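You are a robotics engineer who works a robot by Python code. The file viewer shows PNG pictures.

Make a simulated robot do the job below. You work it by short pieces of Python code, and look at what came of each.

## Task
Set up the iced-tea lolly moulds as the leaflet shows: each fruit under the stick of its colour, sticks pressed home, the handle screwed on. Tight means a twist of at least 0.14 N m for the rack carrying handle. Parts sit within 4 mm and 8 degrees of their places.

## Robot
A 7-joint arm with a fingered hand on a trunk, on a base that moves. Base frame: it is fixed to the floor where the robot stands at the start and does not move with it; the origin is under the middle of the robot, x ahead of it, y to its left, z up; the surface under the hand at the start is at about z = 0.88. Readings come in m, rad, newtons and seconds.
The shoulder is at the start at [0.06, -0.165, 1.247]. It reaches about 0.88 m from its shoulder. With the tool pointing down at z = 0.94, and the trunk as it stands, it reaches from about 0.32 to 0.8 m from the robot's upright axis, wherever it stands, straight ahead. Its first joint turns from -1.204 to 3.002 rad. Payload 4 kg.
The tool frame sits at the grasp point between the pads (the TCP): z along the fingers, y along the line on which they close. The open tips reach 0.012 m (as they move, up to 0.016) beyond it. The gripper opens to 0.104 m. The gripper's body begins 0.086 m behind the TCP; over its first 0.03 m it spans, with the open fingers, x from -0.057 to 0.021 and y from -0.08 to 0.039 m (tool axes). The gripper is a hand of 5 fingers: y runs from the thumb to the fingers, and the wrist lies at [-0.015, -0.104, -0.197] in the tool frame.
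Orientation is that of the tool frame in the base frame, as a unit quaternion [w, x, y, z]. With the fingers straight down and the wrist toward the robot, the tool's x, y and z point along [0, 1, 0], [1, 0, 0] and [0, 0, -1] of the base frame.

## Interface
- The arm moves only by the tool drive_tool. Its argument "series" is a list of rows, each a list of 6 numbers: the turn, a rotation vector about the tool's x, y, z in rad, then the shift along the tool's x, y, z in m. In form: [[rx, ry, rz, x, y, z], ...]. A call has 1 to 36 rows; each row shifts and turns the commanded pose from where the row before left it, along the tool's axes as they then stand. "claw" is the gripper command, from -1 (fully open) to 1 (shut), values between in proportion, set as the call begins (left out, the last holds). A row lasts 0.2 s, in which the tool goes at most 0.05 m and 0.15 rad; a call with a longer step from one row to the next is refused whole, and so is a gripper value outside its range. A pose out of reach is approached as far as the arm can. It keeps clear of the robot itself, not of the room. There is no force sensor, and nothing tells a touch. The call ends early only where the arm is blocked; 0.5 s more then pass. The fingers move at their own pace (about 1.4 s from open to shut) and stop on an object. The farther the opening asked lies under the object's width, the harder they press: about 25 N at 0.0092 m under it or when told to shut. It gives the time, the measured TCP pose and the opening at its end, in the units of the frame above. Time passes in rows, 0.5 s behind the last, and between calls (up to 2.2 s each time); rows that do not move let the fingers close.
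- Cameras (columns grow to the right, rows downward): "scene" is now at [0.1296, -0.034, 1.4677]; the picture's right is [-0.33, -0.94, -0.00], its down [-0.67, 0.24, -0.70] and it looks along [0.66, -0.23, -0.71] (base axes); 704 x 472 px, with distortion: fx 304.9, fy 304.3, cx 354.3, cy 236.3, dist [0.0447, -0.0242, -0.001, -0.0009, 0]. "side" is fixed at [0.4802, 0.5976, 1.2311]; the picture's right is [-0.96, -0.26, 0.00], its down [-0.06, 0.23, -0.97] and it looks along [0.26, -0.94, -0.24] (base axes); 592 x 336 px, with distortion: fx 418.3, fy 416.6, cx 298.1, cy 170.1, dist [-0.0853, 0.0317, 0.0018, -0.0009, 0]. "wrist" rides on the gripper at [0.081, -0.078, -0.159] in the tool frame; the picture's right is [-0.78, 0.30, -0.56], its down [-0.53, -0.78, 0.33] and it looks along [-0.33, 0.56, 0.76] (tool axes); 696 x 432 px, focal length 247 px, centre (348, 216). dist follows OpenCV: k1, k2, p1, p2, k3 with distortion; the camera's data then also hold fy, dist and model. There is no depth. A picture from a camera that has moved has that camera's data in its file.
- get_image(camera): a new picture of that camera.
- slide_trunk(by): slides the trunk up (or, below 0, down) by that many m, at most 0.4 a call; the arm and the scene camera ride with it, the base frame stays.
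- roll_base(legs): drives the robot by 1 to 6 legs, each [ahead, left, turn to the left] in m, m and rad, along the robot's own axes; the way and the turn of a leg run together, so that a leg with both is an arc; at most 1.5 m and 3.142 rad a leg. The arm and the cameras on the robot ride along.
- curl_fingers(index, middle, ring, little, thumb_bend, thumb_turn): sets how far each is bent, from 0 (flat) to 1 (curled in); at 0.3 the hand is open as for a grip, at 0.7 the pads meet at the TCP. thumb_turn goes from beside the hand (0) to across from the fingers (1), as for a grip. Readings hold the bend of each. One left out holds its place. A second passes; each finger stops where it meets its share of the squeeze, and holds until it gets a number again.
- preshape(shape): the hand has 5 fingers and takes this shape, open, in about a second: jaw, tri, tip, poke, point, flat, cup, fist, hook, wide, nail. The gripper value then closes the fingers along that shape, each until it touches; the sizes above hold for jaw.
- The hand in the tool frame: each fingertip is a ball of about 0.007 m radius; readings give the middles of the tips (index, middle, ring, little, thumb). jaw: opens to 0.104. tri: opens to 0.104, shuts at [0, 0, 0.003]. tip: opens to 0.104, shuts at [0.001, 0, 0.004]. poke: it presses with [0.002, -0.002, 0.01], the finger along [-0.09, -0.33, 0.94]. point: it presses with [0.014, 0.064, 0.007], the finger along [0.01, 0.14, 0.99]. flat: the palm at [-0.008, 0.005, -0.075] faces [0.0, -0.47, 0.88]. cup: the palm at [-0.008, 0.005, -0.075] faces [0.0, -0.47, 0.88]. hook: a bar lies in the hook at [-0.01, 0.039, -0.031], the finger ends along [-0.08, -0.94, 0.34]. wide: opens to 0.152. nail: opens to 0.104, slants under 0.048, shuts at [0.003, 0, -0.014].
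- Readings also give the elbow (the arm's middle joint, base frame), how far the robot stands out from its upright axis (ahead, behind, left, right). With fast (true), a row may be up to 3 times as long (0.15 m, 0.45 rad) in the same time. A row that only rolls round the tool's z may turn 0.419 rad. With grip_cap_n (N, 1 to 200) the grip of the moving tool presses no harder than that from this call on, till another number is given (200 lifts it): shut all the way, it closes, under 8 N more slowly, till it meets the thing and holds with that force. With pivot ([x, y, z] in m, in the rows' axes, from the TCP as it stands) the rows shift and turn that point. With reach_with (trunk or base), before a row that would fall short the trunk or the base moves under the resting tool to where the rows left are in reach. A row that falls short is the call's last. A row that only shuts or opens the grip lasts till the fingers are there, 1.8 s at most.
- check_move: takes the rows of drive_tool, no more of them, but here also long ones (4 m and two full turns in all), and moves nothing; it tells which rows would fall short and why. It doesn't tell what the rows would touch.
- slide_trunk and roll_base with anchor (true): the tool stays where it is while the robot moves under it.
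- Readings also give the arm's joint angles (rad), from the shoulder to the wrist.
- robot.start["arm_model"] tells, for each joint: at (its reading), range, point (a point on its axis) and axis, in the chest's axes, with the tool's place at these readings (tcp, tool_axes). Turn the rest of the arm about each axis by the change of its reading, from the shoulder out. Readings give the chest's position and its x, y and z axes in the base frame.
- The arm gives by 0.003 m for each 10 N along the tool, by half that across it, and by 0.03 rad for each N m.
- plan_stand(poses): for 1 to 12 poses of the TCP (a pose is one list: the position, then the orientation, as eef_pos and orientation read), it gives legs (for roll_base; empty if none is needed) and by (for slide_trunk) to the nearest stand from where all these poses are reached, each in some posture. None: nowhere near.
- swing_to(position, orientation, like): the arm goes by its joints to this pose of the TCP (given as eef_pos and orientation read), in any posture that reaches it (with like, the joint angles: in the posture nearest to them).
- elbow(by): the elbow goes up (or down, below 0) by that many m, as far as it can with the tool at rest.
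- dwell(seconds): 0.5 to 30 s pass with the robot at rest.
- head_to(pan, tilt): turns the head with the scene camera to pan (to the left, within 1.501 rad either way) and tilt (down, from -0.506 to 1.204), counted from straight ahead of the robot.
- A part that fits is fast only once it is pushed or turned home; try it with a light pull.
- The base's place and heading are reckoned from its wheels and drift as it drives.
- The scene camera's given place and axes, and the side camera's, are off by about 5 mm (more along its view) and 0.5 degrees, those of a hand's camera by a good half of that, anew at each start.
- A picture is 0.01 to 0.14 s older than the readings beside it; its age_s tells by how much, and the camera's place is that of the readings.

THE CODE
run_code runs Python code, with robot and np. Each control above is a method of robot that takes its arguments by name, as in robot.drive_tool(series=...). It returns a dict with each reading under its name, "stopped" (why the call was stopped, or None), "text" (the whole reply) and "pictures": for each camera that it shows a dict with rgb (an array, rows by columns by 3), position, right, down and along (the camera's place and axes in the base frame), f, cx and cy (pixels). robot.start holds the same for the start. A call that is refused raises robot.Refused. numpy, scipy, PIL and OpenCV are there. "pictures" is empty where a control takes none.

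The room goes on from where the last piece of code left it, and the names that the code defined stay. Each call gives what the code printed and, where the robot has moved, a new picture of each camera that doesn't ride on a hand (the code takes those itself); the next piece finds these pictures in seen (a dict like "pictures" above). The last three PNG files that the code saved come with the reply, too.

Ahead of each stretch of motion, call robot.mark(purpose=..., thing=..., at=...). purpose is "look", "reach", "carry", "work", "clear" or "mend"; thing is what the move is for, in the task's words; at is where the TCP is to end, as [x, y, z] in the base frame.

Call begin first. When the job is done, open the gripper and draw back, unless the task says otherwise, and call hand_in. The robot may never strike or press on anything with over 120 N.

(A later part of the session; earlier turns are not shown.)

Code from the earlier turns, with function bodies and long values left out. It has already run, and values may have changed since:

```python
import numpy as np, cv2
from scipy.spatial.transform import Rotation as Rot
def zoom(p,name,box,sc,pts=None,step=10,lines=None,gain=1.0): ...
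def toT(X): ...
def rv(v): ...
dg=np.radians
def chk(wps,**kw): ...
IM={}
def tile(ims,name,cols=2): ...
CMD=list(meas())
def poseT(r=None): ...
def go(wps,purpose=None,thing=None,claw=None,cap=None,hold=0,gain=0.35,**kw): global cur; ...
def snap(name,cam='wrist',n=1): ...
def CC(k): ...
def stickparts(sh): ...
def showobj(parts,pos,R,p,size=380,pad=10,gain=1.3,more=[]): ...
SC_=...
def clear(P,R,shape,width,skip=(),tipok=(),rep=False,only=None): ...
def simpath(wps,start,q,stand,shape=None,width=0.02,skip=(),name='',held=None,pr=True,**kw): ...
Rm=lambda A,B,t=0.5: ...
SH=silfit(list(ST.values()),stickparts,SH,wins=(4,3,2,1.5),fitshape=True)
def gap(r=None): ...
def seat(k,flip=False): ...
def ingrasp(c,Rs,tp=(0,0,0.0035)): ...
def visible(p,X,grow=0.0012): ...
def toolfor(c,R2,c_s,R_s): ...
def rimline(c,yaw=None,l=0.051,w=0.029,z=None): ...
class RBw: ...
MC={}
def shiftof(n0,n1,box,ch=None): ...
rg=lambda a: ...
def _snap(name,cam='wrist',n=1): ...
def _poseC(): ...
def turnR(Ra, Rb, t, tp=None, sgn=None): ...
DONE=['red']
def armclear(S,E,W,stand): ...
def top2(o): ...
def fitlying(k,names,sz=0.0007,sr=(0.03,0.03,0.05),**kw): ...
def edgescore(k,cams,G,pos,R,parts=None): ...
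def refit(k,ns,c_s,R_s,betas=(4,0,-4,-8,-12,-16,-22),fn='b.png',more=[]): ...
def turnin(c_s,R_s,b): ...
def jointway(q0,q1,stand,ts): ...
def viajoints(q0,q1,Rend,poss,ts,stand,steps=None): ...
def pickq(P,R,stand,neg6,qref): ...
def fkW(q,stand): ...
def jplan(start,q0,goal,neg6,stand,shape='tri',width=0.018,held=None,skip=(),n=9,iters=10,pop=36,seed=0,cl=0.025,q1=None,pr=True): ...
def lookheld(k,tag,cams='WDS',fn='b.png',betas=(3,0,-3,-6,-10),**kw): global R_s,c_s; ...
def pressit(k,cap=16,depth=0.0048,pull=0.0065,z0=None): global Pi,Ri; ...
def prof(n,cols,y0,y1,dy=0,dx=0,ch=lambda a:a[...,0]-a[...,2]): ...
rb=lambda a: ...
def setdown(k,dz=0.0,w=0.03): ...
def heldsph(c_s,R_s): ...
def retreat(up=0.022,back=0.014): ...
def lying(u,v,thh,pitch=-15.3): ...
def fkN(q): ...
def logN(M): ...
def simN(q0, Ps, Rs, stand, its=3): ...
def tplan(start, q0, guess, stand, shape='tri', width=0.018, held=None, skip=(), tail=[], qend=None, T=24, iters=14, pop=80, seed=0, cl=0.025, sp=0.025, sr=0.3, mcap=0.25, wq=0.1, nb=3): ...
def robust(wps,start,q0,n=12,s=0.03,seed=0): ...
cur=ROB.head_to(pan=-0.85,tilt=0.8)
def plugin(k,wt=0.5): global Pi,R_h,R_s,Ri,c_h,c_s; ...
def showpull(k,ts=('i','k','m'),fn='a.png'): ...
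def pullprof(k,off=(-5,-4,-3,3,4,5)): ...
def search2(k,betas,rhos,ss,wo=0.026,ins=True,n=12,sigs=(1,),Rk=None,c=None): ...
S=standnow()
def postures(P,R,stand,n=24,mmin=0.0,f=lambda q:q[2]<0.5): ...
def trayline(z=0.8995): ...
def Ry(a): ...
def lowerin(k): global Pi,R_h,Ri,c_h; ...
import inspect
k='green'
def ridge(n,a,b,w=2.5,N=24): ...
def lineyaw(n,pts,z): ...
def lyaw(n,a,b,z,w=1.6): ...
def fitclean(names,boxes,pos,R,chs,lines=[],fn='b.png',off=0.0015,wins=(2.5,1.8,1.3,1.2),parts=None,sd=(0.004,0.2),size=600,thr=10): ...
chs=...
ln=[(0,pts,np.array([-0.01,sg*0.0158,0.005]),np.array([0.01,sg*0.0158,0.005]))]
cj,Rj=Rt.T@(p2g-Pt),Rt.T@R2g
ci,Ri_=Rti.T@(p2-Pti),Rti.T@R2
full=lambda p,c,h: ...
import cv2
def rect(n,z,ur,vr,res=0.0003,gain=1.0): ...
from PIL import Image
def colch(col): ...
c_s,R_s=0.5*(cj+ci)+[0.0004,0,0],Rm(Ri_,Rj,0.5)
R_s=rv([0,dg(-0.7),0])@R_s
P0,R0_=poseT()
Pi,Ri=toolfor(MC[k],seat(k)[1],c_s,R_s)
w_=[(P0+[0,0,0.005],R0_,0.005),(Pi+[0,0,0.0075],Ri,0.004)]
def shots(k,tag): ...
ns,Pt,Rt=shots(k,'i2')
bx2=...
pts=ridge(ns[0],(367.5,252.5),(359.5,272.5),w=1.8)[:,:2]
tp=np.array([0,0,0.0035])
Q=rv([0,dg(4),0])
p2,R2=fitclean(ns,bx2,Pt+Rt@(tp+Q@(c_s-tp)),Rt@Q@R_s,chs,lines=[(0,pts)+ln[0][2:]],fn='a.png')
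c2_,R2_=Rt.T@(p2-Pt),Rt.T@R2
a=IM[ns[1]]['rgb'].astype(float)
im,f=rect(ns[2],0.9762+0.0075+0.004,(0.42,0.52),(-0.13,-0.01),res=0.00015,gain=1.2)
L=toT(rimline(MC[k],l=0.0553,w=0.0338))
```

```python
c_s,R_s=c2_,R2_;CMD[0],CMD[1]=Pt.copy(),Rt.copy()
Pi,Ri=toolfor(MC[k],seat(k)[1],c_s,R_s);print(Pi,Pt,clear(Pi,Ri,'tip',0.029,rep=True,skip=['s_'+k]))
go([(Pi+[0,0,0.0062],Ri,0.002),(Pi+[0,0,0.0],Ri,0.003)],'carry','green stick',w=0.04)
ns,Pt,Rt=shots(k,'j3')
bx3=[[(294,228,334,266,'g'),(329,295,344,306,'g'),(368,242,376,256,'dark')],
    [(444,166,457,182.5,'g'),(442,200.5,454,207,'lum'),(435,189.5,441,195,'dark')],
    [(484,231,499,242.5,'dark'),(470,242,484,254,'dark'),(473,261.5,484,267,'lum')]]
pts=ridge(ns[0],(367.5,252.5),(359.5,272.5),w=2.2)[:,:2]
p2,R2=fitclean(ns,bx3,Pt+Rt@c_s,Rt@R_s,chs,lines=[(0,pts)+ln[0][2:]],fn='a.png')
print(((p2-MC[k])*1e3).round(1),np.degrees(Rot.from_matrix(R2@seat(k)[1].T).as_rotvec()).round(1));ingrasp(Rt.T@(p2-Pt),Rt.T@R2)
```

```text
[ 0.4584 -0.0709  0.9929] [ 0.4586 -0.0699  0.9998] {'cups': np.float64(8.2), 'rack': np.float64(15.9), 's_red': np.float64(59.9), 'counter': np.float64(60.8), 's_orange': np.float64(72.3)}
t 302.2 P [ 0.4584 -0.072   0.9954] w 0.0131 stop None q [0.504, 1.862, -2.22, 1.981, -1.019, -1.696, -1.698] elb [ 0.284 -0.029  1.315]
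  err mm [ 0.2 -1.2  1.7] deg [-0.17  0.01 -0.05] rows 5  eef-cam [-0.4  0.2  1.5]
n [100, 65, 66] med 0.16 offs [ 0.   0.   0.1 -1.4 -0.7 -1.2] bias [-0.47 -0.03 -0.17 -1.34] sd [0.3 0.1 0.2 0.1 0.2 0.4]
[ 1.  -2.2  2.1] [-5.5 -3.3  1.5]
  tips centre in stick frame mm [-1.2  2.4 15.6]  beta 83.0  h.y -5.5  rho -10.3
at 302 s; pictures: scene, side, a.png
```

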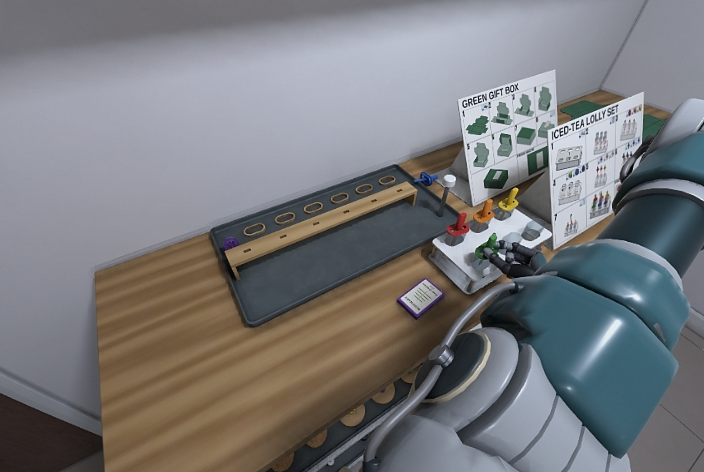

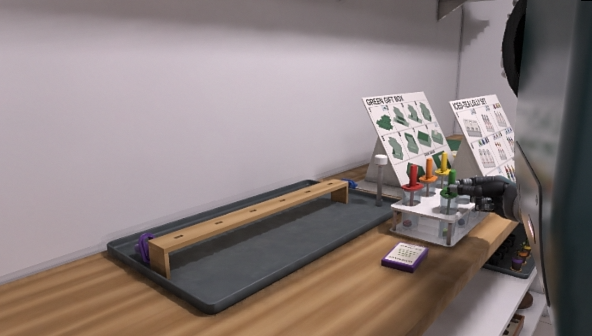

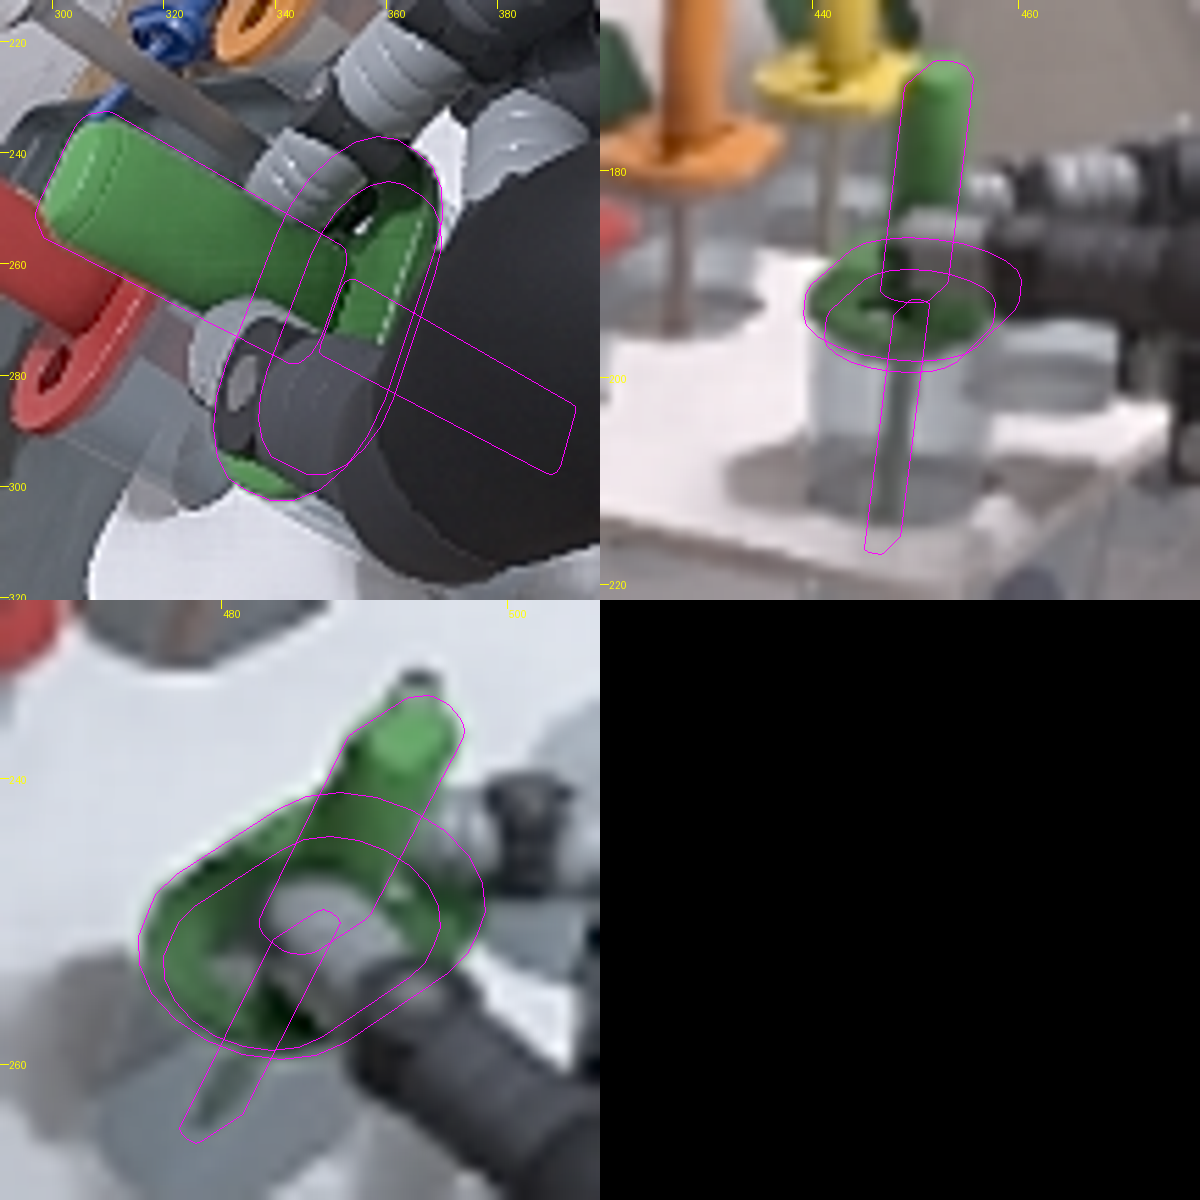

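```python
print(CMD[0],Pi)
P0,R0_=poseT()
go([(P0+[-0.0003,0.0008,0.002],R0_,0.002),(P0+[-0.0008,0.0027,0.002],R0_,0.002),(P0+[-0.0008,0.0027,-0.0006],R0_,0.002)],'carry','green stick',gain=0)
ns,Pt,Rt=shots(k,'j4')
pts=ridge(ns[0],(367,252.5),(359,272.5),w=2.2)[:,:2]
p2,R2=fitclean(ns,bx3,Pt+Rt@c_s,Rt@R_s,chs,lines=[(0,pts)+ln[0][2:]],fn='a.png')
print(((p2-MC[k])*1e3).round(1),np.degrees(Rot.from_matrix(R2@seat(k)[1].T).as_rotvec()).round(1));ingrasp(Rt.T@(p2-Pt),Rt.T@R2)
```

```text
[ 0.4585 -0.0713  0.9935] [ 0.4584 -0.0709  0.9929]
t 303.5 P [ 0.4574 -0.0692  0.9924] w 0.0134 stop None q [0.503, 1.857, -2.222, 1.988, -1.019, -1.703, -1.703] elb [ 0.285 -0.031  1.312]
  err mm [ 0.1 -0.9  0.2] deg [-0.03  0.12 -0.03] rows 5  eef-cam [-0.7  0.7 -1.5]
n [98, 62, 68] med 0.17 offs [ 0.   0.  -0.2 -1.1 -1.  -0.6] bias [-0.5   0.03 -0.01 -1.13] sd [0.3 0.1 0.2 0.2 0.2 0.5]
[-1.1  2.2  1.2] [-0.2 -0.4  2.3]
  tips centre in stick frame mm [-1.5  1.9 15.3]  beta 84.8  h.y 0.1  rho -9.7
at 304 s; pictures: scene, side, a.png
```

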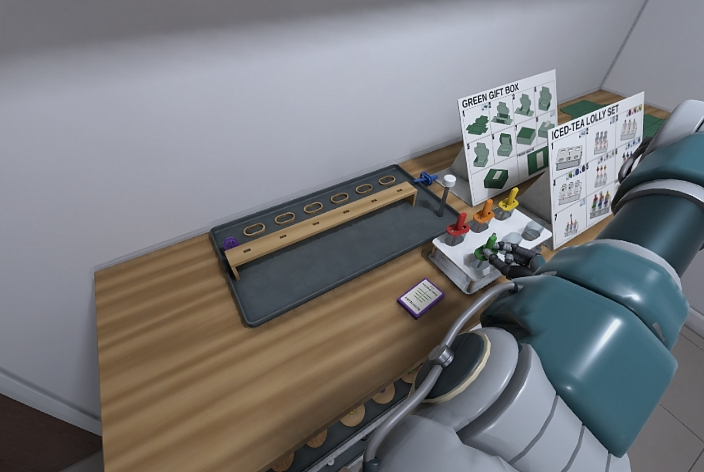

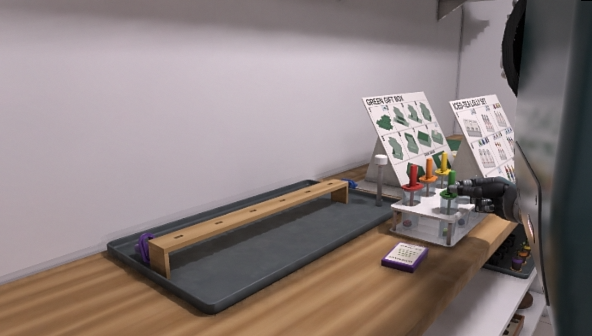

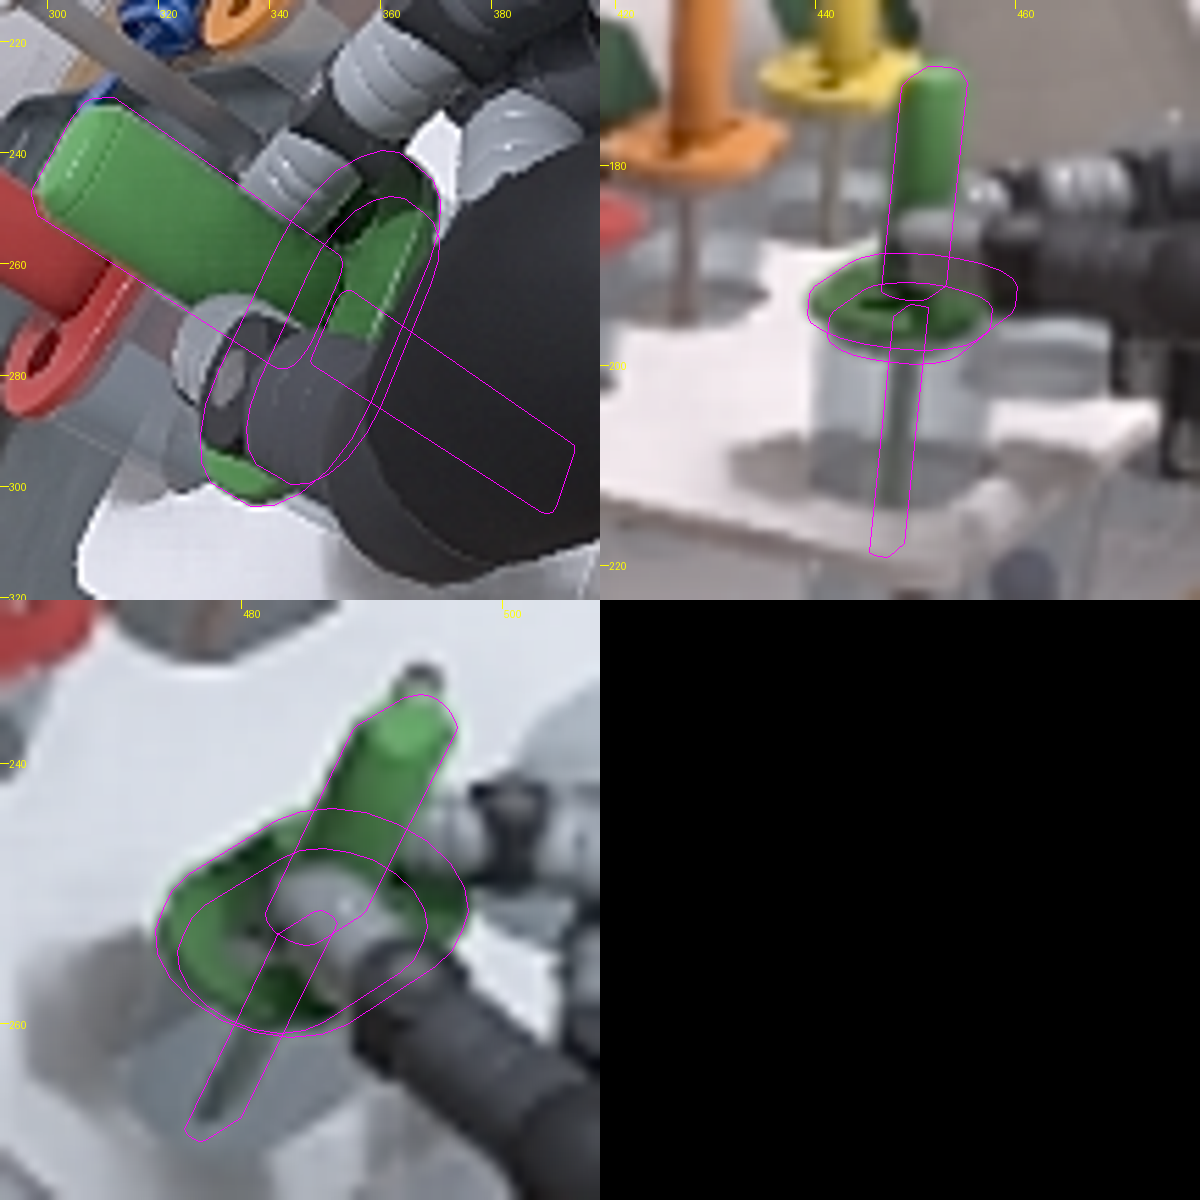

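```python
print(CMD[0])
CMD[0]=CMD[0]+[-0.0003,0.0007,0]
pressit(k,cap=18,depth=0.005,pull=0.007,z0=CMD[0][2]-0.0003)
showpull(k,ts=('j4','k','m'));pullprof(k)
```

```text
[ 0.4577 -0.0686  0.9929]
t 304.6 P [ 0.4569 -0.0704  0.9893] w 0.011 stop None q [0.504, 1.838, -2.231, 1.972, -1.011, -1.719, -1.695] elb [ 0.291 -0.032  1.306]
  err mm [-0.7 -2.2  2.1] deg [ 0.04 -0.43 -0.08] rows 5  eef-cam [ 0.5 -0.7 -0.9]
[[0.0019, 0.0122, 0.0044], [-0.0096, -0.0032, -0.0592], [-0.0249, -0.0038, -0.0647], [-0.0366, -0.0051, -0.0704], [0.0029, -0.0127, 0.0024]]
t 305.8 P [ 0.4582 -0.0695  0.9976] w 0.0105 stop None q [0.494, 1.874, -2.211, 2.002, -1.026, -1.698, -1.703] elb [ 0.284 -0.029  1.317]
  err mm [ 0.9 -1.7 -1.8] deg [ 0.13  0.08 -0.01] rows 5  eef-cam [-0.   0.4 -0.5]
flange shift [-0.28 -1.9 ]
pressed [63 57 50 43 37 38 39 31 24 14  5  0 -4 -5 -7 -7 -7 -7 -7 -7]
pulled  [52 52 51 44 38 42 43 34 26 16  7  2 -3 -5 -6 -7 -7 -7 -7 -8]
pressed [ 25  35  45  46  48  41  34  21   9   2  -4  -6  -8  -8  -9  -9 -10 -10  -9  -9]
pulled  [29 34 39 40 40 36 30 20 10  3 -2 -5 -7 -8 -8 -8 -9 -9 -9 -9]
at 306 s; pictures: scene, side, a.png
```

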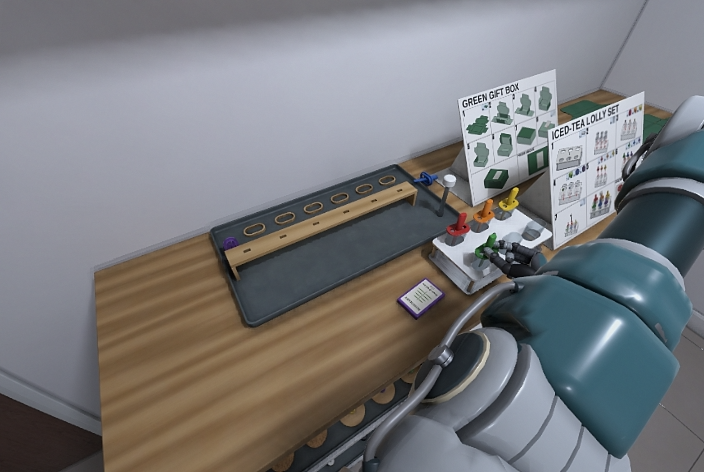

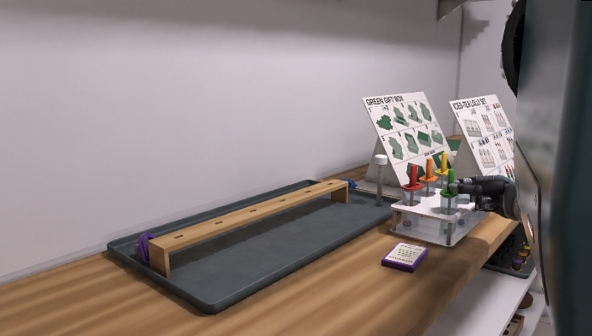

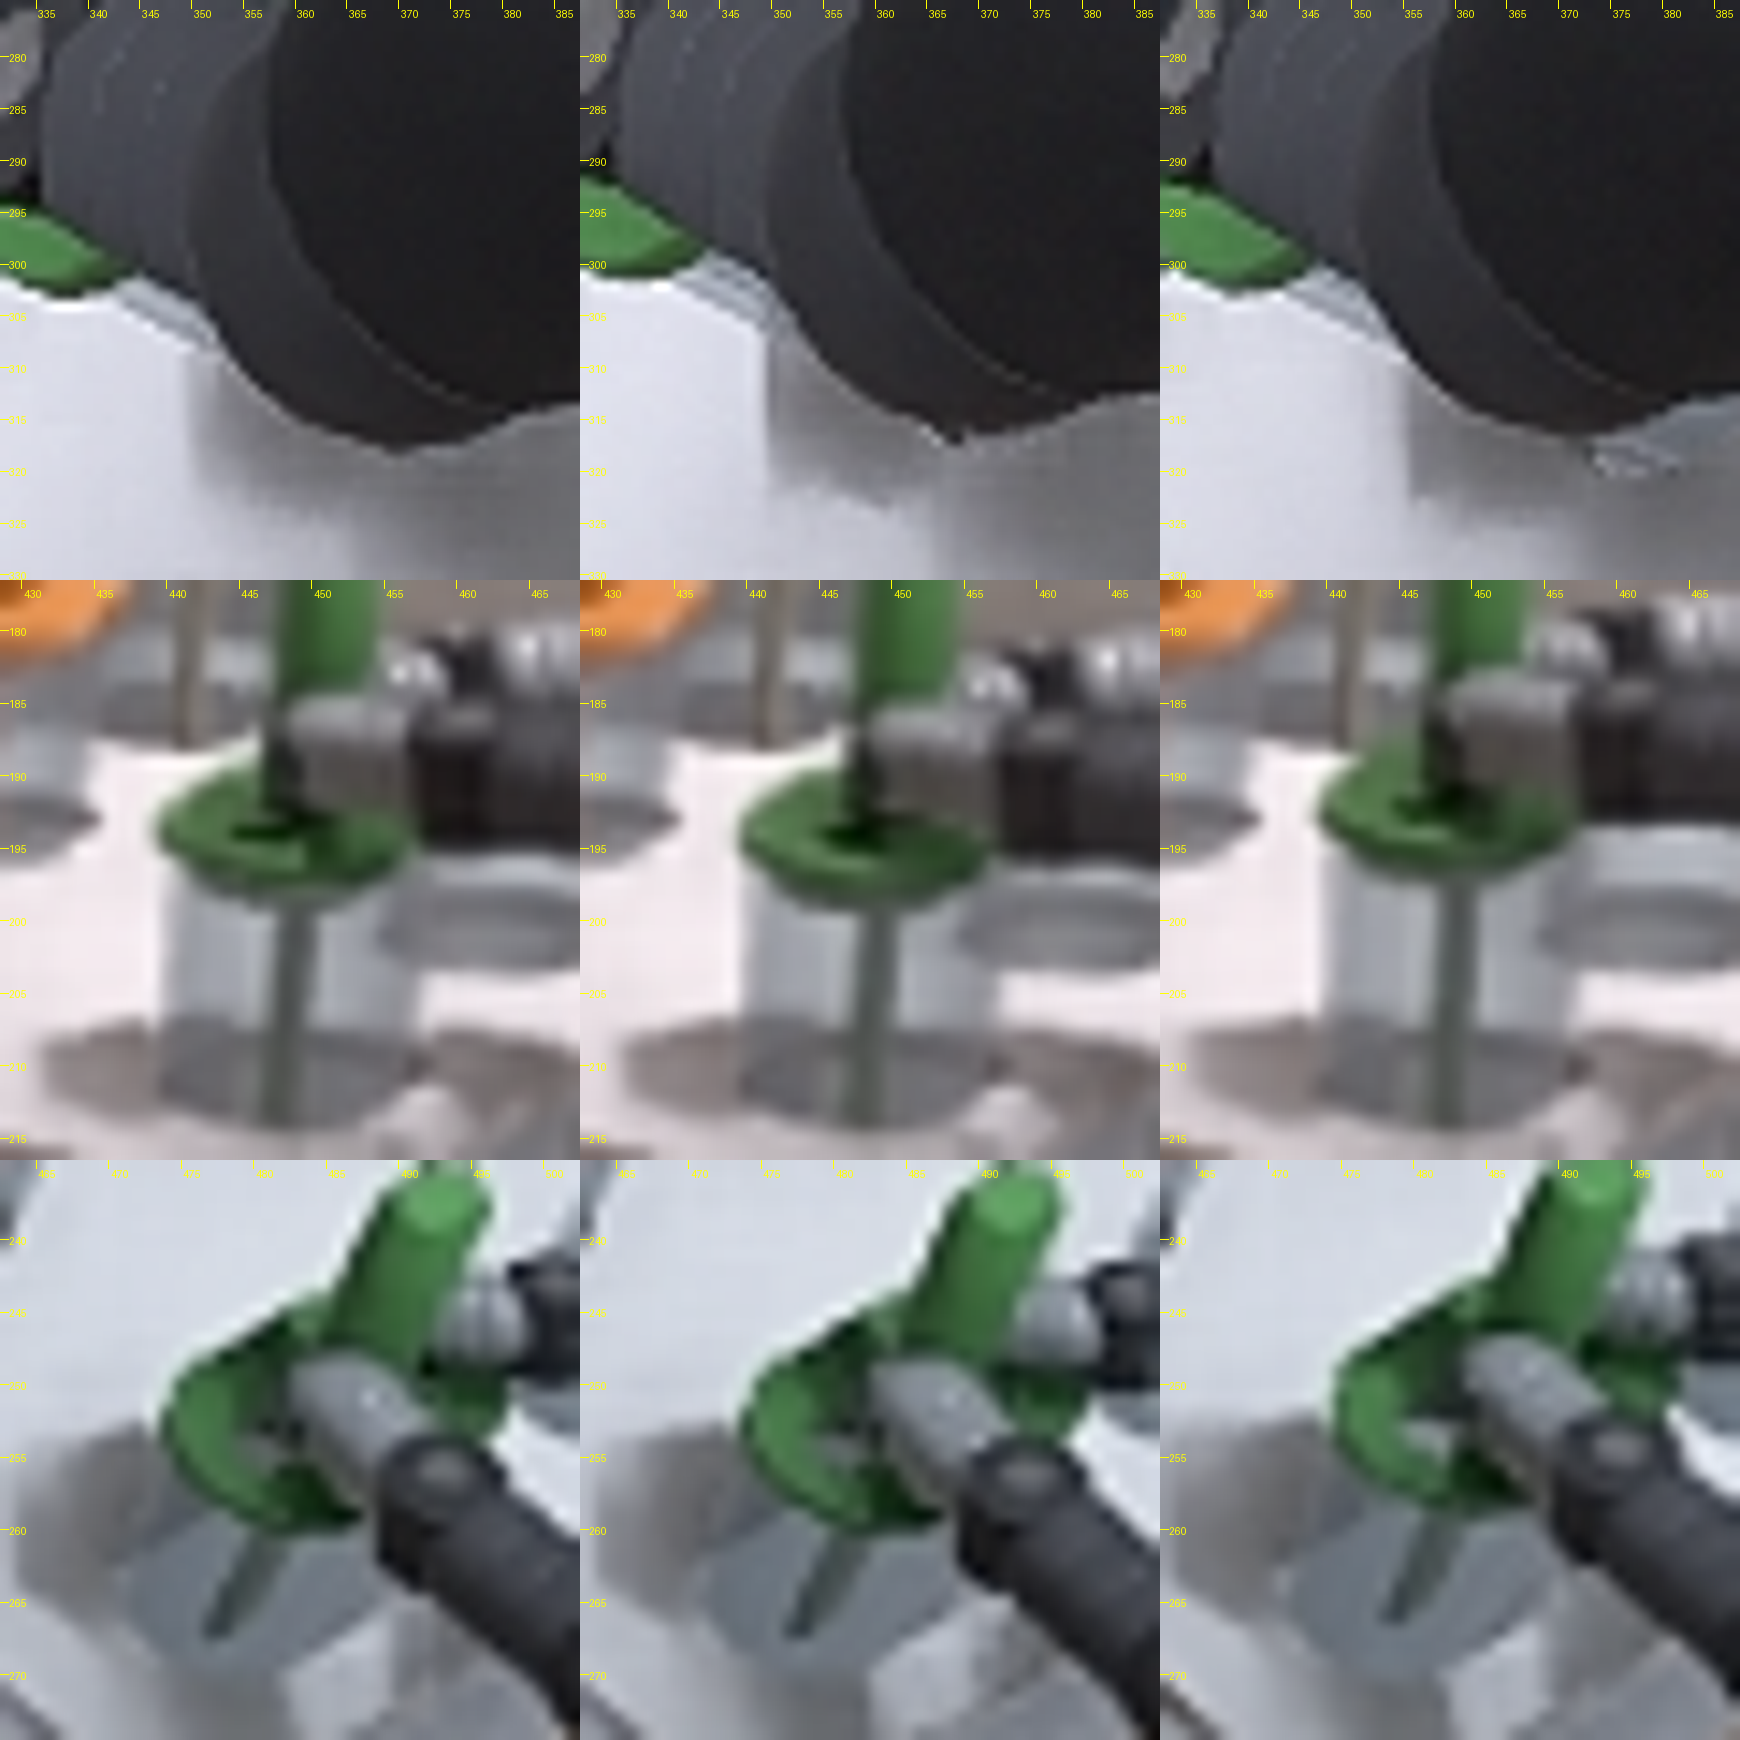

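```python
ims=[zoom(IM[n+k],None,(425,188,470,245),13,gain=1.3,step=5) for n in ['Dk','Dm']]
tile(ims,'a.png',2)
for n in ['Dk','Dm']:
    a=IM[n+k]['rgb'].astype(float);print(n,a[222:242,440:446].mean((1,2)).round().astype(int))
print(shiftof('Dk'+k,'Dm'+k,(436,224,455,238),lambda a:a.astype(float).mean(2)))
```

```text
Dk [103 107 107 107 107 109 107 104 102  89  85  86  85  86 100 108 119 128 133 134]
Dm [104 108 108 108 108 108 109  94  91  94  92  91 104 116 123 128 133 135 136 137]
[ 0.42 -1.47]
at 306 s; pictures: a.png
```

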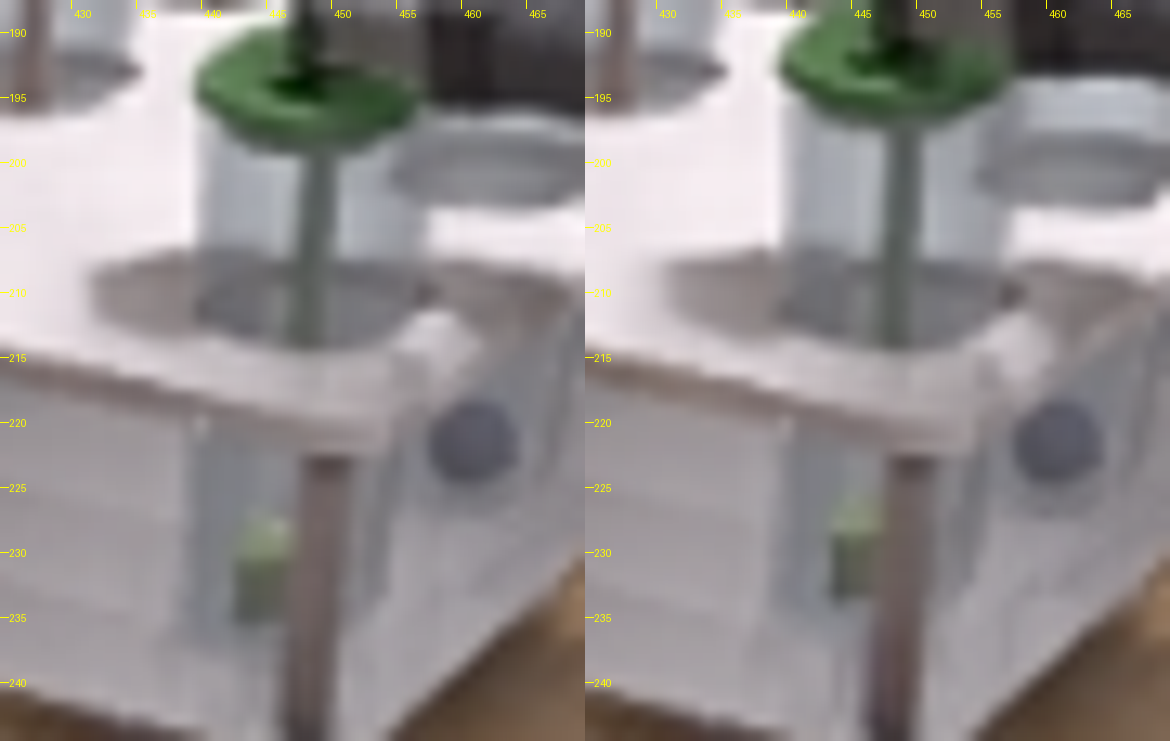

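```python
ns=[c+'m'+k for c in 'WDS'];Pt,Rt=IM[ns[0]]['pose']
for n in ns: IM[n]['pose']=(Pt,Rt)
pts=ridge(ns[0],(367,252.5),(359,272.5),w=2.5)[:,:2]
bx4=[bx3[0],[(444,164,457,181,'g'),(442,199.5,454,207,'lum'),(435,188,441,194,'dark')],[(484,230,499,241,'dark'),(470,241,484,253,'dark'),(473,260.5,484,266,'lum')]]
p2,R2=fitclean(ns,bx4,Pt+Rt@c_s,Rt@R_s,chs,lines=[(0,pts)+ln[0][2:]],fn='a.png')
e=np.degrees(Rot.from_matrix(R2@seat(k)[1].T).as_rotvec());print(((p2-MC[k])*1e3).round(1),e.round(1));ingrasp(Rt.T@(p2-Pt),Rt.T@R2)
```

```text
n [99, 64, 71] med 0.15 offs [ 0.  -0.  -0.2 -0.1 -0.8 -0.4] bias [-0.5  -0.06 -0.06 -1.25] sd [0.3 0.1 0.2 0.2 0.2 0.6]
[-0.4  1.6  6.2] [-1.7  1.1  2.1]
  tips centre in stick frame mm [-1.   2.9 16. ]  beta 86.6  h.y -1.1  rho -9.8
at 306 s; pictures: a.png
```

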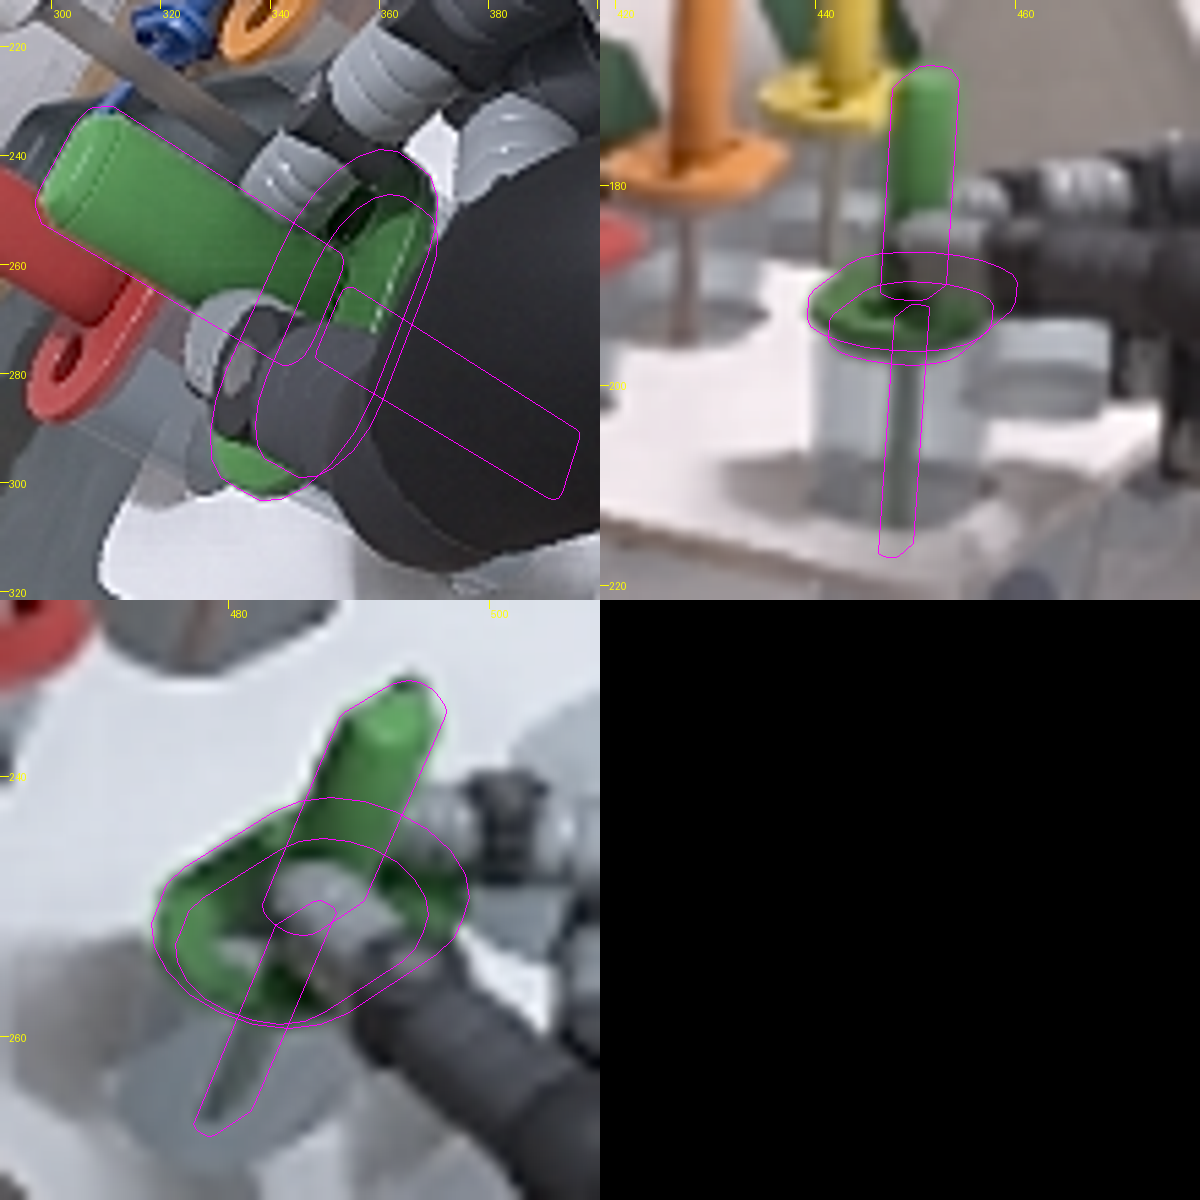

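```python
Ri=rv([0,0,dg(-1.5)])@Ri
setdown(k,dz=-0.0005,w=0.028)
print(DONE,cur['joint angles'],poseT())
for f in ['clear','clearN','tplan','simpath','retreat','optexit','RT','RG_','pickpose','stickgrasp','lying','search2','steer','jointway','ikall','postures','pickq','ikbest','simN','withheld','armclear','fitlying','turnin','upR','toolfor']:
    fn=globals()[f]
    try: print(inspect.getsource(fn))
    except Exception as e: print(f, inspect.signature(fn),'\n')
```

```text
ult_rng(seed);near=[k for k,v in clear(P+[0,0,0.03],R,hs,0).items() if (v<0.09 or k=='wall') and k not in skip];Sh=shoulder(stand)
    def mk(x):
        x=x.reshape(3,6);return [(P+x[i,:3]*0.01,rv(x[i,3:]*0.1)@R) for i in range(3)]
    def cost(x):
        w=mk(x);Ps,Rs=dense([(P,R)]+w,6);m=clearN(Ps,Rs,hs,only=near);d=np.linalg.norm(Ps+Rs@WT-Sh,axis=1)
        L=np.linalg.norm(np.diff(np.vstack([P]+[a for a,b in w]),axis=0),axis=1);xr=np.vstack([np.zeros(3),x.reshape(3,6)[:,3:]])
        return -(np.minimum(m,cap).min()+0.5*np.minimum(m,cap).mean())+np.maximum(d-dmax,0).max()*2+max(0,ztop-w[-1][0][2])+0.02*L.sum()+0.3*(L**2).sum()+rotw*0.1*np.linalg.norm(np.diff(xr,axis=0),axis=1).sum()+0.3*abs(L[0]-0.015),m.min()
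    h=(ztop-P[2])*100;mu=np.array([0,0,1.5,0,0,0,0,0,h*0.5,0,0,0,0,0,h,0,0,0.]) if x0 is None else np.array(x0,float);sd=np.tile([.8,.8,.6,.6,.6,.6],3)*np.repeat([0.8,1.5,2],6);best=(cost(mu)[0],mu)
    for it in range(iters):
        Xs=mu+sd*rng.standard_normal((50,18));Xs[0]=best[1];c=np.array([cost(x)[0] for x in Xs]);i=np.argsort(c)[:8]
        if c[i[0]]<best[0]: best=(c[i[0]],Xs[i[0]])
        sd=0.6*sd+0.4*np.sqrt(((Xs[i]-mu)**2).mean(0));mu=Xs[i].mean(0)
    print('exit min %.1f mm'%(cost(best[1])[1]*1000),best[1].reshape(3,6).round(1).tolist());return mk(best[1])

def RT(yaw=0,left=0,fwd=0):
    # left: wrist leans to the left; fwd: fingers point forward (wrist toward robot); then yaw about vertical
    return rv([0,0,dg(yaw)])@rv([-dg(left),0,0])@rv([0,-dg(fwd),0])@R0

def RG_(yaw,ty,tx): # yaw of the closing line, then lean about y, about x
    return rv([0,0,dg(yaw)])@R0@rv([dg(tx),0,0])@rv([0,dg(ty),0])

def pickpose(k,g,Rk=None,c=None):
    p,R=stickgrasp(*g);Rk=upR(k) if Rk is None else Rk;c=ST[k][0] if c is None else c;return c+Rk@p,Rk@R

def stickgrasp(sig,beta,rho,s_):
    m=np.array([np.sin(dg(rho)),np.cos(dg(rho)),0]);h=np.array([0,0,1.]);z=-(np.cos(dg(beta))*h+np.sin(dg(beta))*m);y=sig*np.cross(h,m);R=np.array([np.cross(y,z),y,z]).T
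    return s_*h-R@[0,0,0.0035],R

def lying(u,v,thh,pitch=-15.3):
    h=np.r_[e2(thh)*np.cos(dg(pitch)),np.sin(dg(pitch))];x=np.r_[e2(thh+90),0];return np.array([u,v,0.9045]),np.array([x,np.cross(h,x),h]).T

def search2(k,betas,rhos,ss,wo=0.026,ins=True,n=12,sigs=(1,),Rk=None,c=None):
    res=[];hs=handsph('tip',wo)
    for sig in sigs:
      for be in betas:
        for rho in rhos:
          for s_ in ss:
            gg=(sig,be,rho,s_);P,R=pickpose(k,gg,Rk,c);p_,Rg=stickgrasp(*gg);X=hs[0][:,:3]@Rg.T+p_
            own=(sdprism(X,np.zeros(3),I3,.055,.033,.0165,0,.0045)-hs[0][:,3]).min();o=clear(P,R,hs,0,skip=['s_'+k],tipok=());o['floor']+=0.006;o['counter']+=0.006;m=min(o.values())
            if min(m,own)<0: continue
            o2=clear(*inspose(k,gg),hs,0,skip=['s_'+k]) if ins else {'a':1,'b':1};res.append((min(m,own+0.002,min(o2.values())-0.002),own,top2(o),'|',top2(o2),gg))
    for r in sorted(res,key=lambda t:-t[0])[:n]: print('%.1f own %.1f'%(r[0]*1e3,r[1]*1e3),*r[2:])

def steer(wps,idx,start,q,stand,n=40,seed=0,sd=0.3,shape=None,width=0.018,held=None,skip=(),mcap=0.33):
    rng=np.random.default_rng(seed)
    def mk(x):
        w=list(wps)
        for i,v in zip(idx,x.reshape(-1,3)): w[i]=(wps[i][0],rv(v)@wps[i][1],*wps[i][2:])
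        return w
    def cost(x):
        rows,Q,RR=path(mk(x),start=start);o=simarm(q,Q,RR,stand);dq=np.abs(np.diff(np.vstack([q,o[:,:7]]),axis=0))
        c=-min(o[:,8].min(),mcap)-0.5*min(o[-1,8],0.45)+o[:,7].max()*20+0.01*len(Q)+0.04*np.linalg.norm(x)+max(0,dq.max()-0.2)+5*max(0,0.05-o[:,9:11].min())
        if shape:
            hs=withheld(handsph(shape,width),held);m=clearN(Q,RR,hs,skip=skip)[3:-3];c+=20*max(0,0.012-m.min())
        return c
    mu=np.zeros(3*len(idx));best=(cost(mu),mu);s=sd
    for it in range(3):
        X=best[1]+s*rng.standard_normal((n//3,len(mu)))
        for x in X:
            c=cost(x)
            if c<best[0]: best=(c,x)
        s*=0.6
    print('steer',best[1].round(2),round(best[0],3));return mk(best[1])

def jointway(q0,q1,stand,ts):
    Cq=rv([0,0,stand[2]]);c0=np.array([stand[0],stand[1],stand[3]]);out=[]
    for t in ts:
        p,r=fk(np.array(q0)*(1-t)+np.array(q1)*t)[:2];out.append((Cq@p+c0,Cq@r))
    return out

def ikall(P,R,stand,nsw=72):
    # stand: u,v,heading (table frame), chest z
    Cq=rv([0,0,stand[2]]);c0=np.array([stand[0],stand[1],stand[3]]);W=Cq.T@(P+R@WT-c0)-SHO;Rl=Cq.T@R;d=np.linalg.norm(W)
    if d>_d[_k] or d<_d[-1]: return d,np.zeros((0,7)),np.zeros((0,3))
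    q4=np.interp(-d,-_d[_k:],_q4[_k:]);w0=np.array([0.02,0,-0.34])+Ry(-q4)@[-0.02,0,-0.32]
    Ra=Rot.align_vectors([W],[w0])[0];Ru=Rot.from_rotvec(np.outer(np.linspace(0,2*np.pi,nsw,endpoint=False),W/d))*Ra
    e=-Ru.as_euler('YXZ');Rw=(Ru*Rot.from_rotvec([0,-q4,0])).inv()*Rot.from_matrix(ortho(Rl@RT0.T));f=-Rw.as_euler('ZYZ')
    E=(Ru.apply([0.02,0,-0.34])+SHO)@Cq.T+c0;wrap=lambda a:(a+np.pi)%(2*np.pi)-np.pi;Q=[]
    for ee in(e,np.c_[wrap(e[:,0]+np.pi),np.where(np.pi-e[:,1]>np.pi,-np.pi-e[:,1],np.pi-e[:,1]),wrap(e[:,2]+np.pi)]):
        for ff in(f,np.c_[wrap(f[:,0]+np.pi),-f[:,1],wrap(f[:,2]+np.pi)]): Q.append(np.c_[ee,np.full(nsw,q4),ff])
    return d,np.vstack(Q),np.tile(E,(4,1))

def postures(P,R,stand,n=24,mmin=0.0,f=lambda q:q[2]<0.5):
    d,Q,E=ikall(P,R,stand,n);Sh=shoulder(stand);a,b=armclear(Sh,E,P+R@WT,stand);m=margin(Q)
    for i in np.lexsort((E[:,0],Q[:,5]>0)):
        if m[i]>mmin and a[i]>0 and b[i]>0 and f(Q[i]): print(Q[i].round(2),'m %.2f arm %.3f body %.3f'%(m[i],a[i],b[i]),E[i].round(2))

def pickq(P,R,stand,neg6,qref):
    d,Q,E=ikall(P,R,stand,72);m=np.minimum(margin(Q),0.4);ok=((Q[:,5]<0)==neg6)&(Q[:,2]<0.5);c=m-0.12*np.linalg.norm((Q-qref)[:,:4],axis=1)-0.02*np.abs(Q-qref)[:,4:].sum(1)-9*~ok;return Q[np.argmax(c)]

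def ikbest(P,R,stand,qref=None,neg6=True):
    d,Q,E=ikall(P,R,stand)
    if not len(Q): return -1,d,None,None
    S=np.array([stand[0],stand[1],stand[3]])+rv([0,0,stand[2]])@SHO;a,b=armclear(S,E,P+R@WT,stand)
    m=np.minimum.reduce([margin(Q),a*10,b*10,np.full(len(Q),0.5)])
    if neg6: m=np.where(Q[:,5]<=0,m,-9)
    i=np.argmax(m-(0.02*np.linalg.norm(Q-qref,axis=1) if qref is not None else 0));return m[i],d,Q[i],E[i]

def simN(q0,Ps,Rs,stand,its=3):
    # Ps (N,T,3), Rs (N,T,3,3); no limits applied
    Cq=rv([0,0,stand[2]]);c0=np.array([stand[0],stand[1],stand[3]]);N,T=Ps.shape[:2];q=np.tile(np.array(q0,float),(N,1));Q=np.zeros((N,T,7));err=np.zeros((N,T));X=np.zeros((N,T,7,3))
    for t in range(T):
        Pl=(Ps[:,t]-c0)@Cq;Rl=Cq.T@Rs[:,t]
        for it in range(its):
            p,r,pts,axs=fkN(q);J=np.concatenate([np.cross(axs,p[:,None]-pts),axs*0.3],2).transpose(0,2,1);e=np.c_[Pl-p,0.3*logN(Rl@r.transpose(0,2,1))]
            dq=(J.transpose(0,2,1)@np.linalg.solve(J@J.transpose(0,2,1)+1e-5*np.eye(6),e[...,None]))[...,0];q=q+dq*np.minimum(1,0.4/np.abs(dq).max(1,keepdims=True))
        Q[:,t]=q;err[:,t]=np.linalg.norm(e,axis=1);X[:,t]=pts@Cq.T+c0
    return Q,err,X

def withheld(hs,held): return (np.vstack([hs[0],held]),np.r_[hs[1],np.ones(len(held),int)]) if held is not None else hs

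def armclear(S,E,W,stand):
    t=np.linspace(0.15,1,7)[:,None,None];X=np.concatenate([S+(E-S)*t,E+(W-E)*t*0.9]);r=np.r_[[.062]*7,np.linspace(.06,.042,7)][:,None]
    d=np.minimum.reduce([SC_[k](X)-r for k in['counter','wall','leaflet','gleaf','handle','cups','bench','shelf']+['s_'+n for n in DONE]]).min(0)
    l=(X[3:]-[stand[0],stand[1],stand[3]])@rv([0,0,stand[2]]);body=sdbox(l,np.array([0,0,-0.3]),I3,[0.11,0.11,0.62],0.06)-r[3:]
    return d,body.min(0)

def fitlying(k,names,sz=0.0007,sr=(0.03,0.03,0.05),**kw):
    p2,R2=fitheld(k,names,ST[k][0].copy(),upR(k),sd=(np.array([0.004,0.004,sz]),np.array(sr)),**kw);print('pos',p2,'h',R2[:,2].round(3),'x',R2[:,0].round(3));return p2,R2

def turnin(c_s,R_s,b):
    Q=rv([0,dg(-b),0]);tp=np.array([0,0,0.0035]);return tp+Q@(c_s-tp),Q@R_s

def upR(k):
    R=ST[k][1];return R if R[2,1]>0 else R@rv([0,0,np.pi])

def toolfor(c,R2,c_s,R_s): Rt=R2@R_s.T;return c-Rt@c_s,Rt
at 308 s; pictures: scene, side
```

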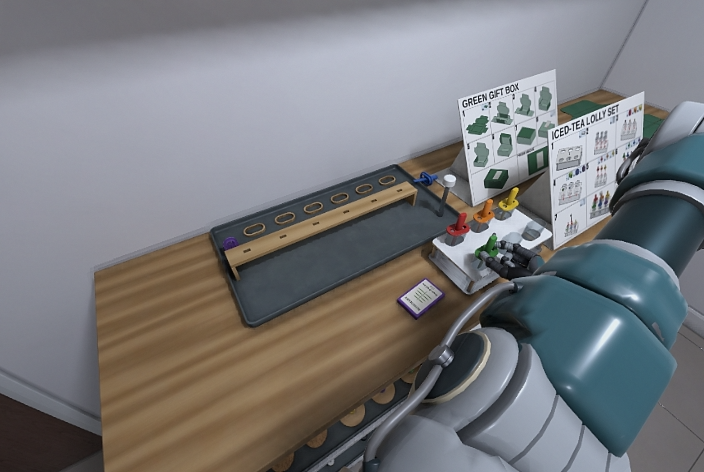

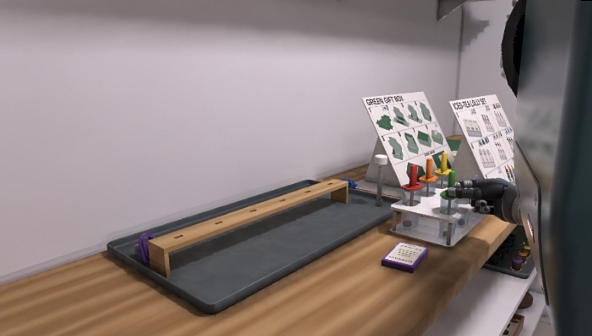

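```python
print(DONE,np.round(cur['joint angles'],2),poseT(),gap())
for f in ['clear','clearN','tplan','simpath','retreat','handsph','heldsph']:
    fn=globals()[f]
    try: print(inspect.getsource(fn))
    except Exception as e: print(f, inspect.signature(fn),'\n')
print(list(SC_.keys()))
```

```text
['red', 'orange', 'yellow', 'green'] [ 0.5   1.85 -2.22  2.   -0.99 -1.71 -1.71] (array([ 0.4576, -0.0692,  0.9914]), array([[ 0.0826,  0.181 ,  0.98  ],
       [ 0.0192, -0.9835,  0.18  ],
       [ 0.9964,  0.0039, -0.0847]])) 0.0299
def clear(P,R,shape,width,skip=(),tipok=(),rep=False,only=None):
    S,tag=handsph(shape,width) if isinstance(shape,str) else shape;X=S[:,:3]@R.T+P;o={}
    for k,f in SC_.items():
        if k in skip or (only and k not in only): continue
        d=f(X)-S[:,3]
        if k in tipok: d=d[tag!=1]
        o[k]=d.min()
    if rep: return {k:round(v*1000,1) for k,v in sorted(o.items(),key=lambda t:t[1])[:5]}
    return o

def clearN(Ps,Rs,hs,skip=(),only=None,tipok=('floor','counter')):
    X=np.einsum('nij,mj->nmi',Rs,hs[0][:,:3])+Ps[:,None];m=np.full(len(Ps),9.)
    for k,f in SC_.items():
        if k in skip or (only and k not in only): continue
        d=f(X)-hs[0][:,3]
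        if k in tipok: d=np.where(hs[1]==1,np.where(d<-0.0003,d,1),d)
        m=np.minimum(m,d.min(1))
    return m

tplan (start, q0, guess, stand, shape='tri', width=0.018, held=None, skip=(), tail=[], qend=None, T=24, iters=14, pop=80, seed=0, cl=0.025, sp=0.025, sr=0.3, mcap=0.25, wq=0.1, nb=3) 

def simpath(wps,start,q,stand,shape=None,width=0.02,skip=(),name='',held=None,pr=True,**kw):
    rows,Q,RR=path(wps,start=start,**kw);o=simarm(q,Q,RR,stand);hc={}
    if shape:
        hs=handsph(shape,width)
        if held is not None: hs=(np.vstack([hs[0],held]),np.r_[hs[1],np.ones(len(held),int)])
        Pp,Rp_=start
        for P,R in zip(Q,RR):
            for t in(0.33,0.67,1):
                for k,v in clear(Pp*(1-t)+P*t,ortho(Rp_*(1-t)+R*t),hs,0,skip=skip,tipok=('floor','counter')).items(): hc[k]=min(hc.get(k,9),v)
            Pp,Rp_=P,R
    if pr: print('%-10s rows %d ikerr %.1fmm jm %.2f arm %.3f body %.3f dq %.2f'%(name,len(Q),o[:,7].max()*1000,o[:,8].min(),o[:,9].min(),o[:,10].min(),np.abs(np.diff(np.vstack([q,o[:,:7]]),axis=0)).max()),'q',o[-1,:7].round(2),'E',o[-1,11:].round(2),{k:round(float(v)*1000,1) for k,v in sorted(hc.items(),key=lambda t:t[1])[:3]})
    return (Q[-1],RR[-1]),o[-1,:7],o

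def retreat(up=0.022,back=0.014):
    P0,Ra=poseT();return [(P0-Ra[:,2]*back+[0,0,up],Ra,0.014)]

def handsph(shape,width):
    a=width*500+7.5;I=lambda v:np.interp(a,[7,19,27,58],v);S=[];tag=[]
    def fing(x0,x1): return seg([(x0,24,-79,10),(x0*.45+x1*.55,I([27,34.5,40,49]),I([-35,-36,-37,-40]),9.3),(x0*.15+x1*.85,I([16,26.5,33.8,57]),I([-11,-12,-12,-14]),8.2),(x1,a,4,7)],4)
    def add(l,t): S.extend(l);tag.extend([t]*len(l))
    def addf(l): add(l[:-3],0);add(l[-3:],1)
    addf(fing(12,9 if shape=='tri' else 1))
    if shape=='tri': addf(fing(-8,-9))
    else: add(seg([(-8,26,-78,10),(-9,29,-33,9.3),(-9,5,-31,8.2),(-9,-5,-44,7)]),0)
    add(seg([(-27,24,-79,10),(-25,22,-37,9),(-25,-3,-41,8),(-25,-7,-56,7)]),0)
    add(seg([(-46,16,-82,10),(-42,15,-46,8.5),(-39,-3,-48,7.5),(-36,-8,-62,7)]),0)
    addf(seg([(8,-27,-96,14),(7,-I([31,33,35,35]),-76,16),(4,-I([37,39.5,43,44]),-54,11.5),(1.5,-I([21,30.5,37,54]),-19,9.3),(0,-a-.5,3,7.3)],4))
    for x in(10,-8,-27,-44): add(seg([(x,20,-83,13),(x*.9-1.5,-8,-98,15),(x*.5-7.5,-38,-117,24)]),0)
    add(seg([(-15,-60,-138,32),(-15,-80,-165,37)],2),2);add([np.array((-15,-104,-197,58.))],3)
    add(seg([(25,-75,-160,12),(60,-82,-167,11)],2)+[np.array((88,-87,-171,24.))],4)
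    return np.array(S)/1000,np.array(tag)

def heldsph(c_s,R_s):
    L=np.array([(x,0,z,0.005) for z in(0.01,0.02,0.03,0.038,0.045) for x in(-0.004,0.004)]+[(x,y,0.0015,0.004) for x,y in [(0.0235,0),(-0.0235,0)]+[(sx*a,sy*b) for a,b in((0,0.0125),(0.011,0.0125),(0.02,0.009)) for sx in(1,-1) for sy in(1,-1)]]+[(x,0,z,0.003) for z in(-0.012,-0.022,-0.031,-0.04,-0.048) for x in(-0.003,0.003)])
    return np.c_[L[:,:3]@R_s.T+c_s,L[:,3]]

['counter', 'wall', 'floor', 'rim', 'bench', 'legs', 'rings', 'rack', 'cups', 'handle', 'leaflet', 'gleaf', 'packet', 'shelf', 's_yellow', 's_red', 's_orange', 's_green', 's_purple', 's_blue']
at 308 s; pictures: none, as the robot has not moved
```

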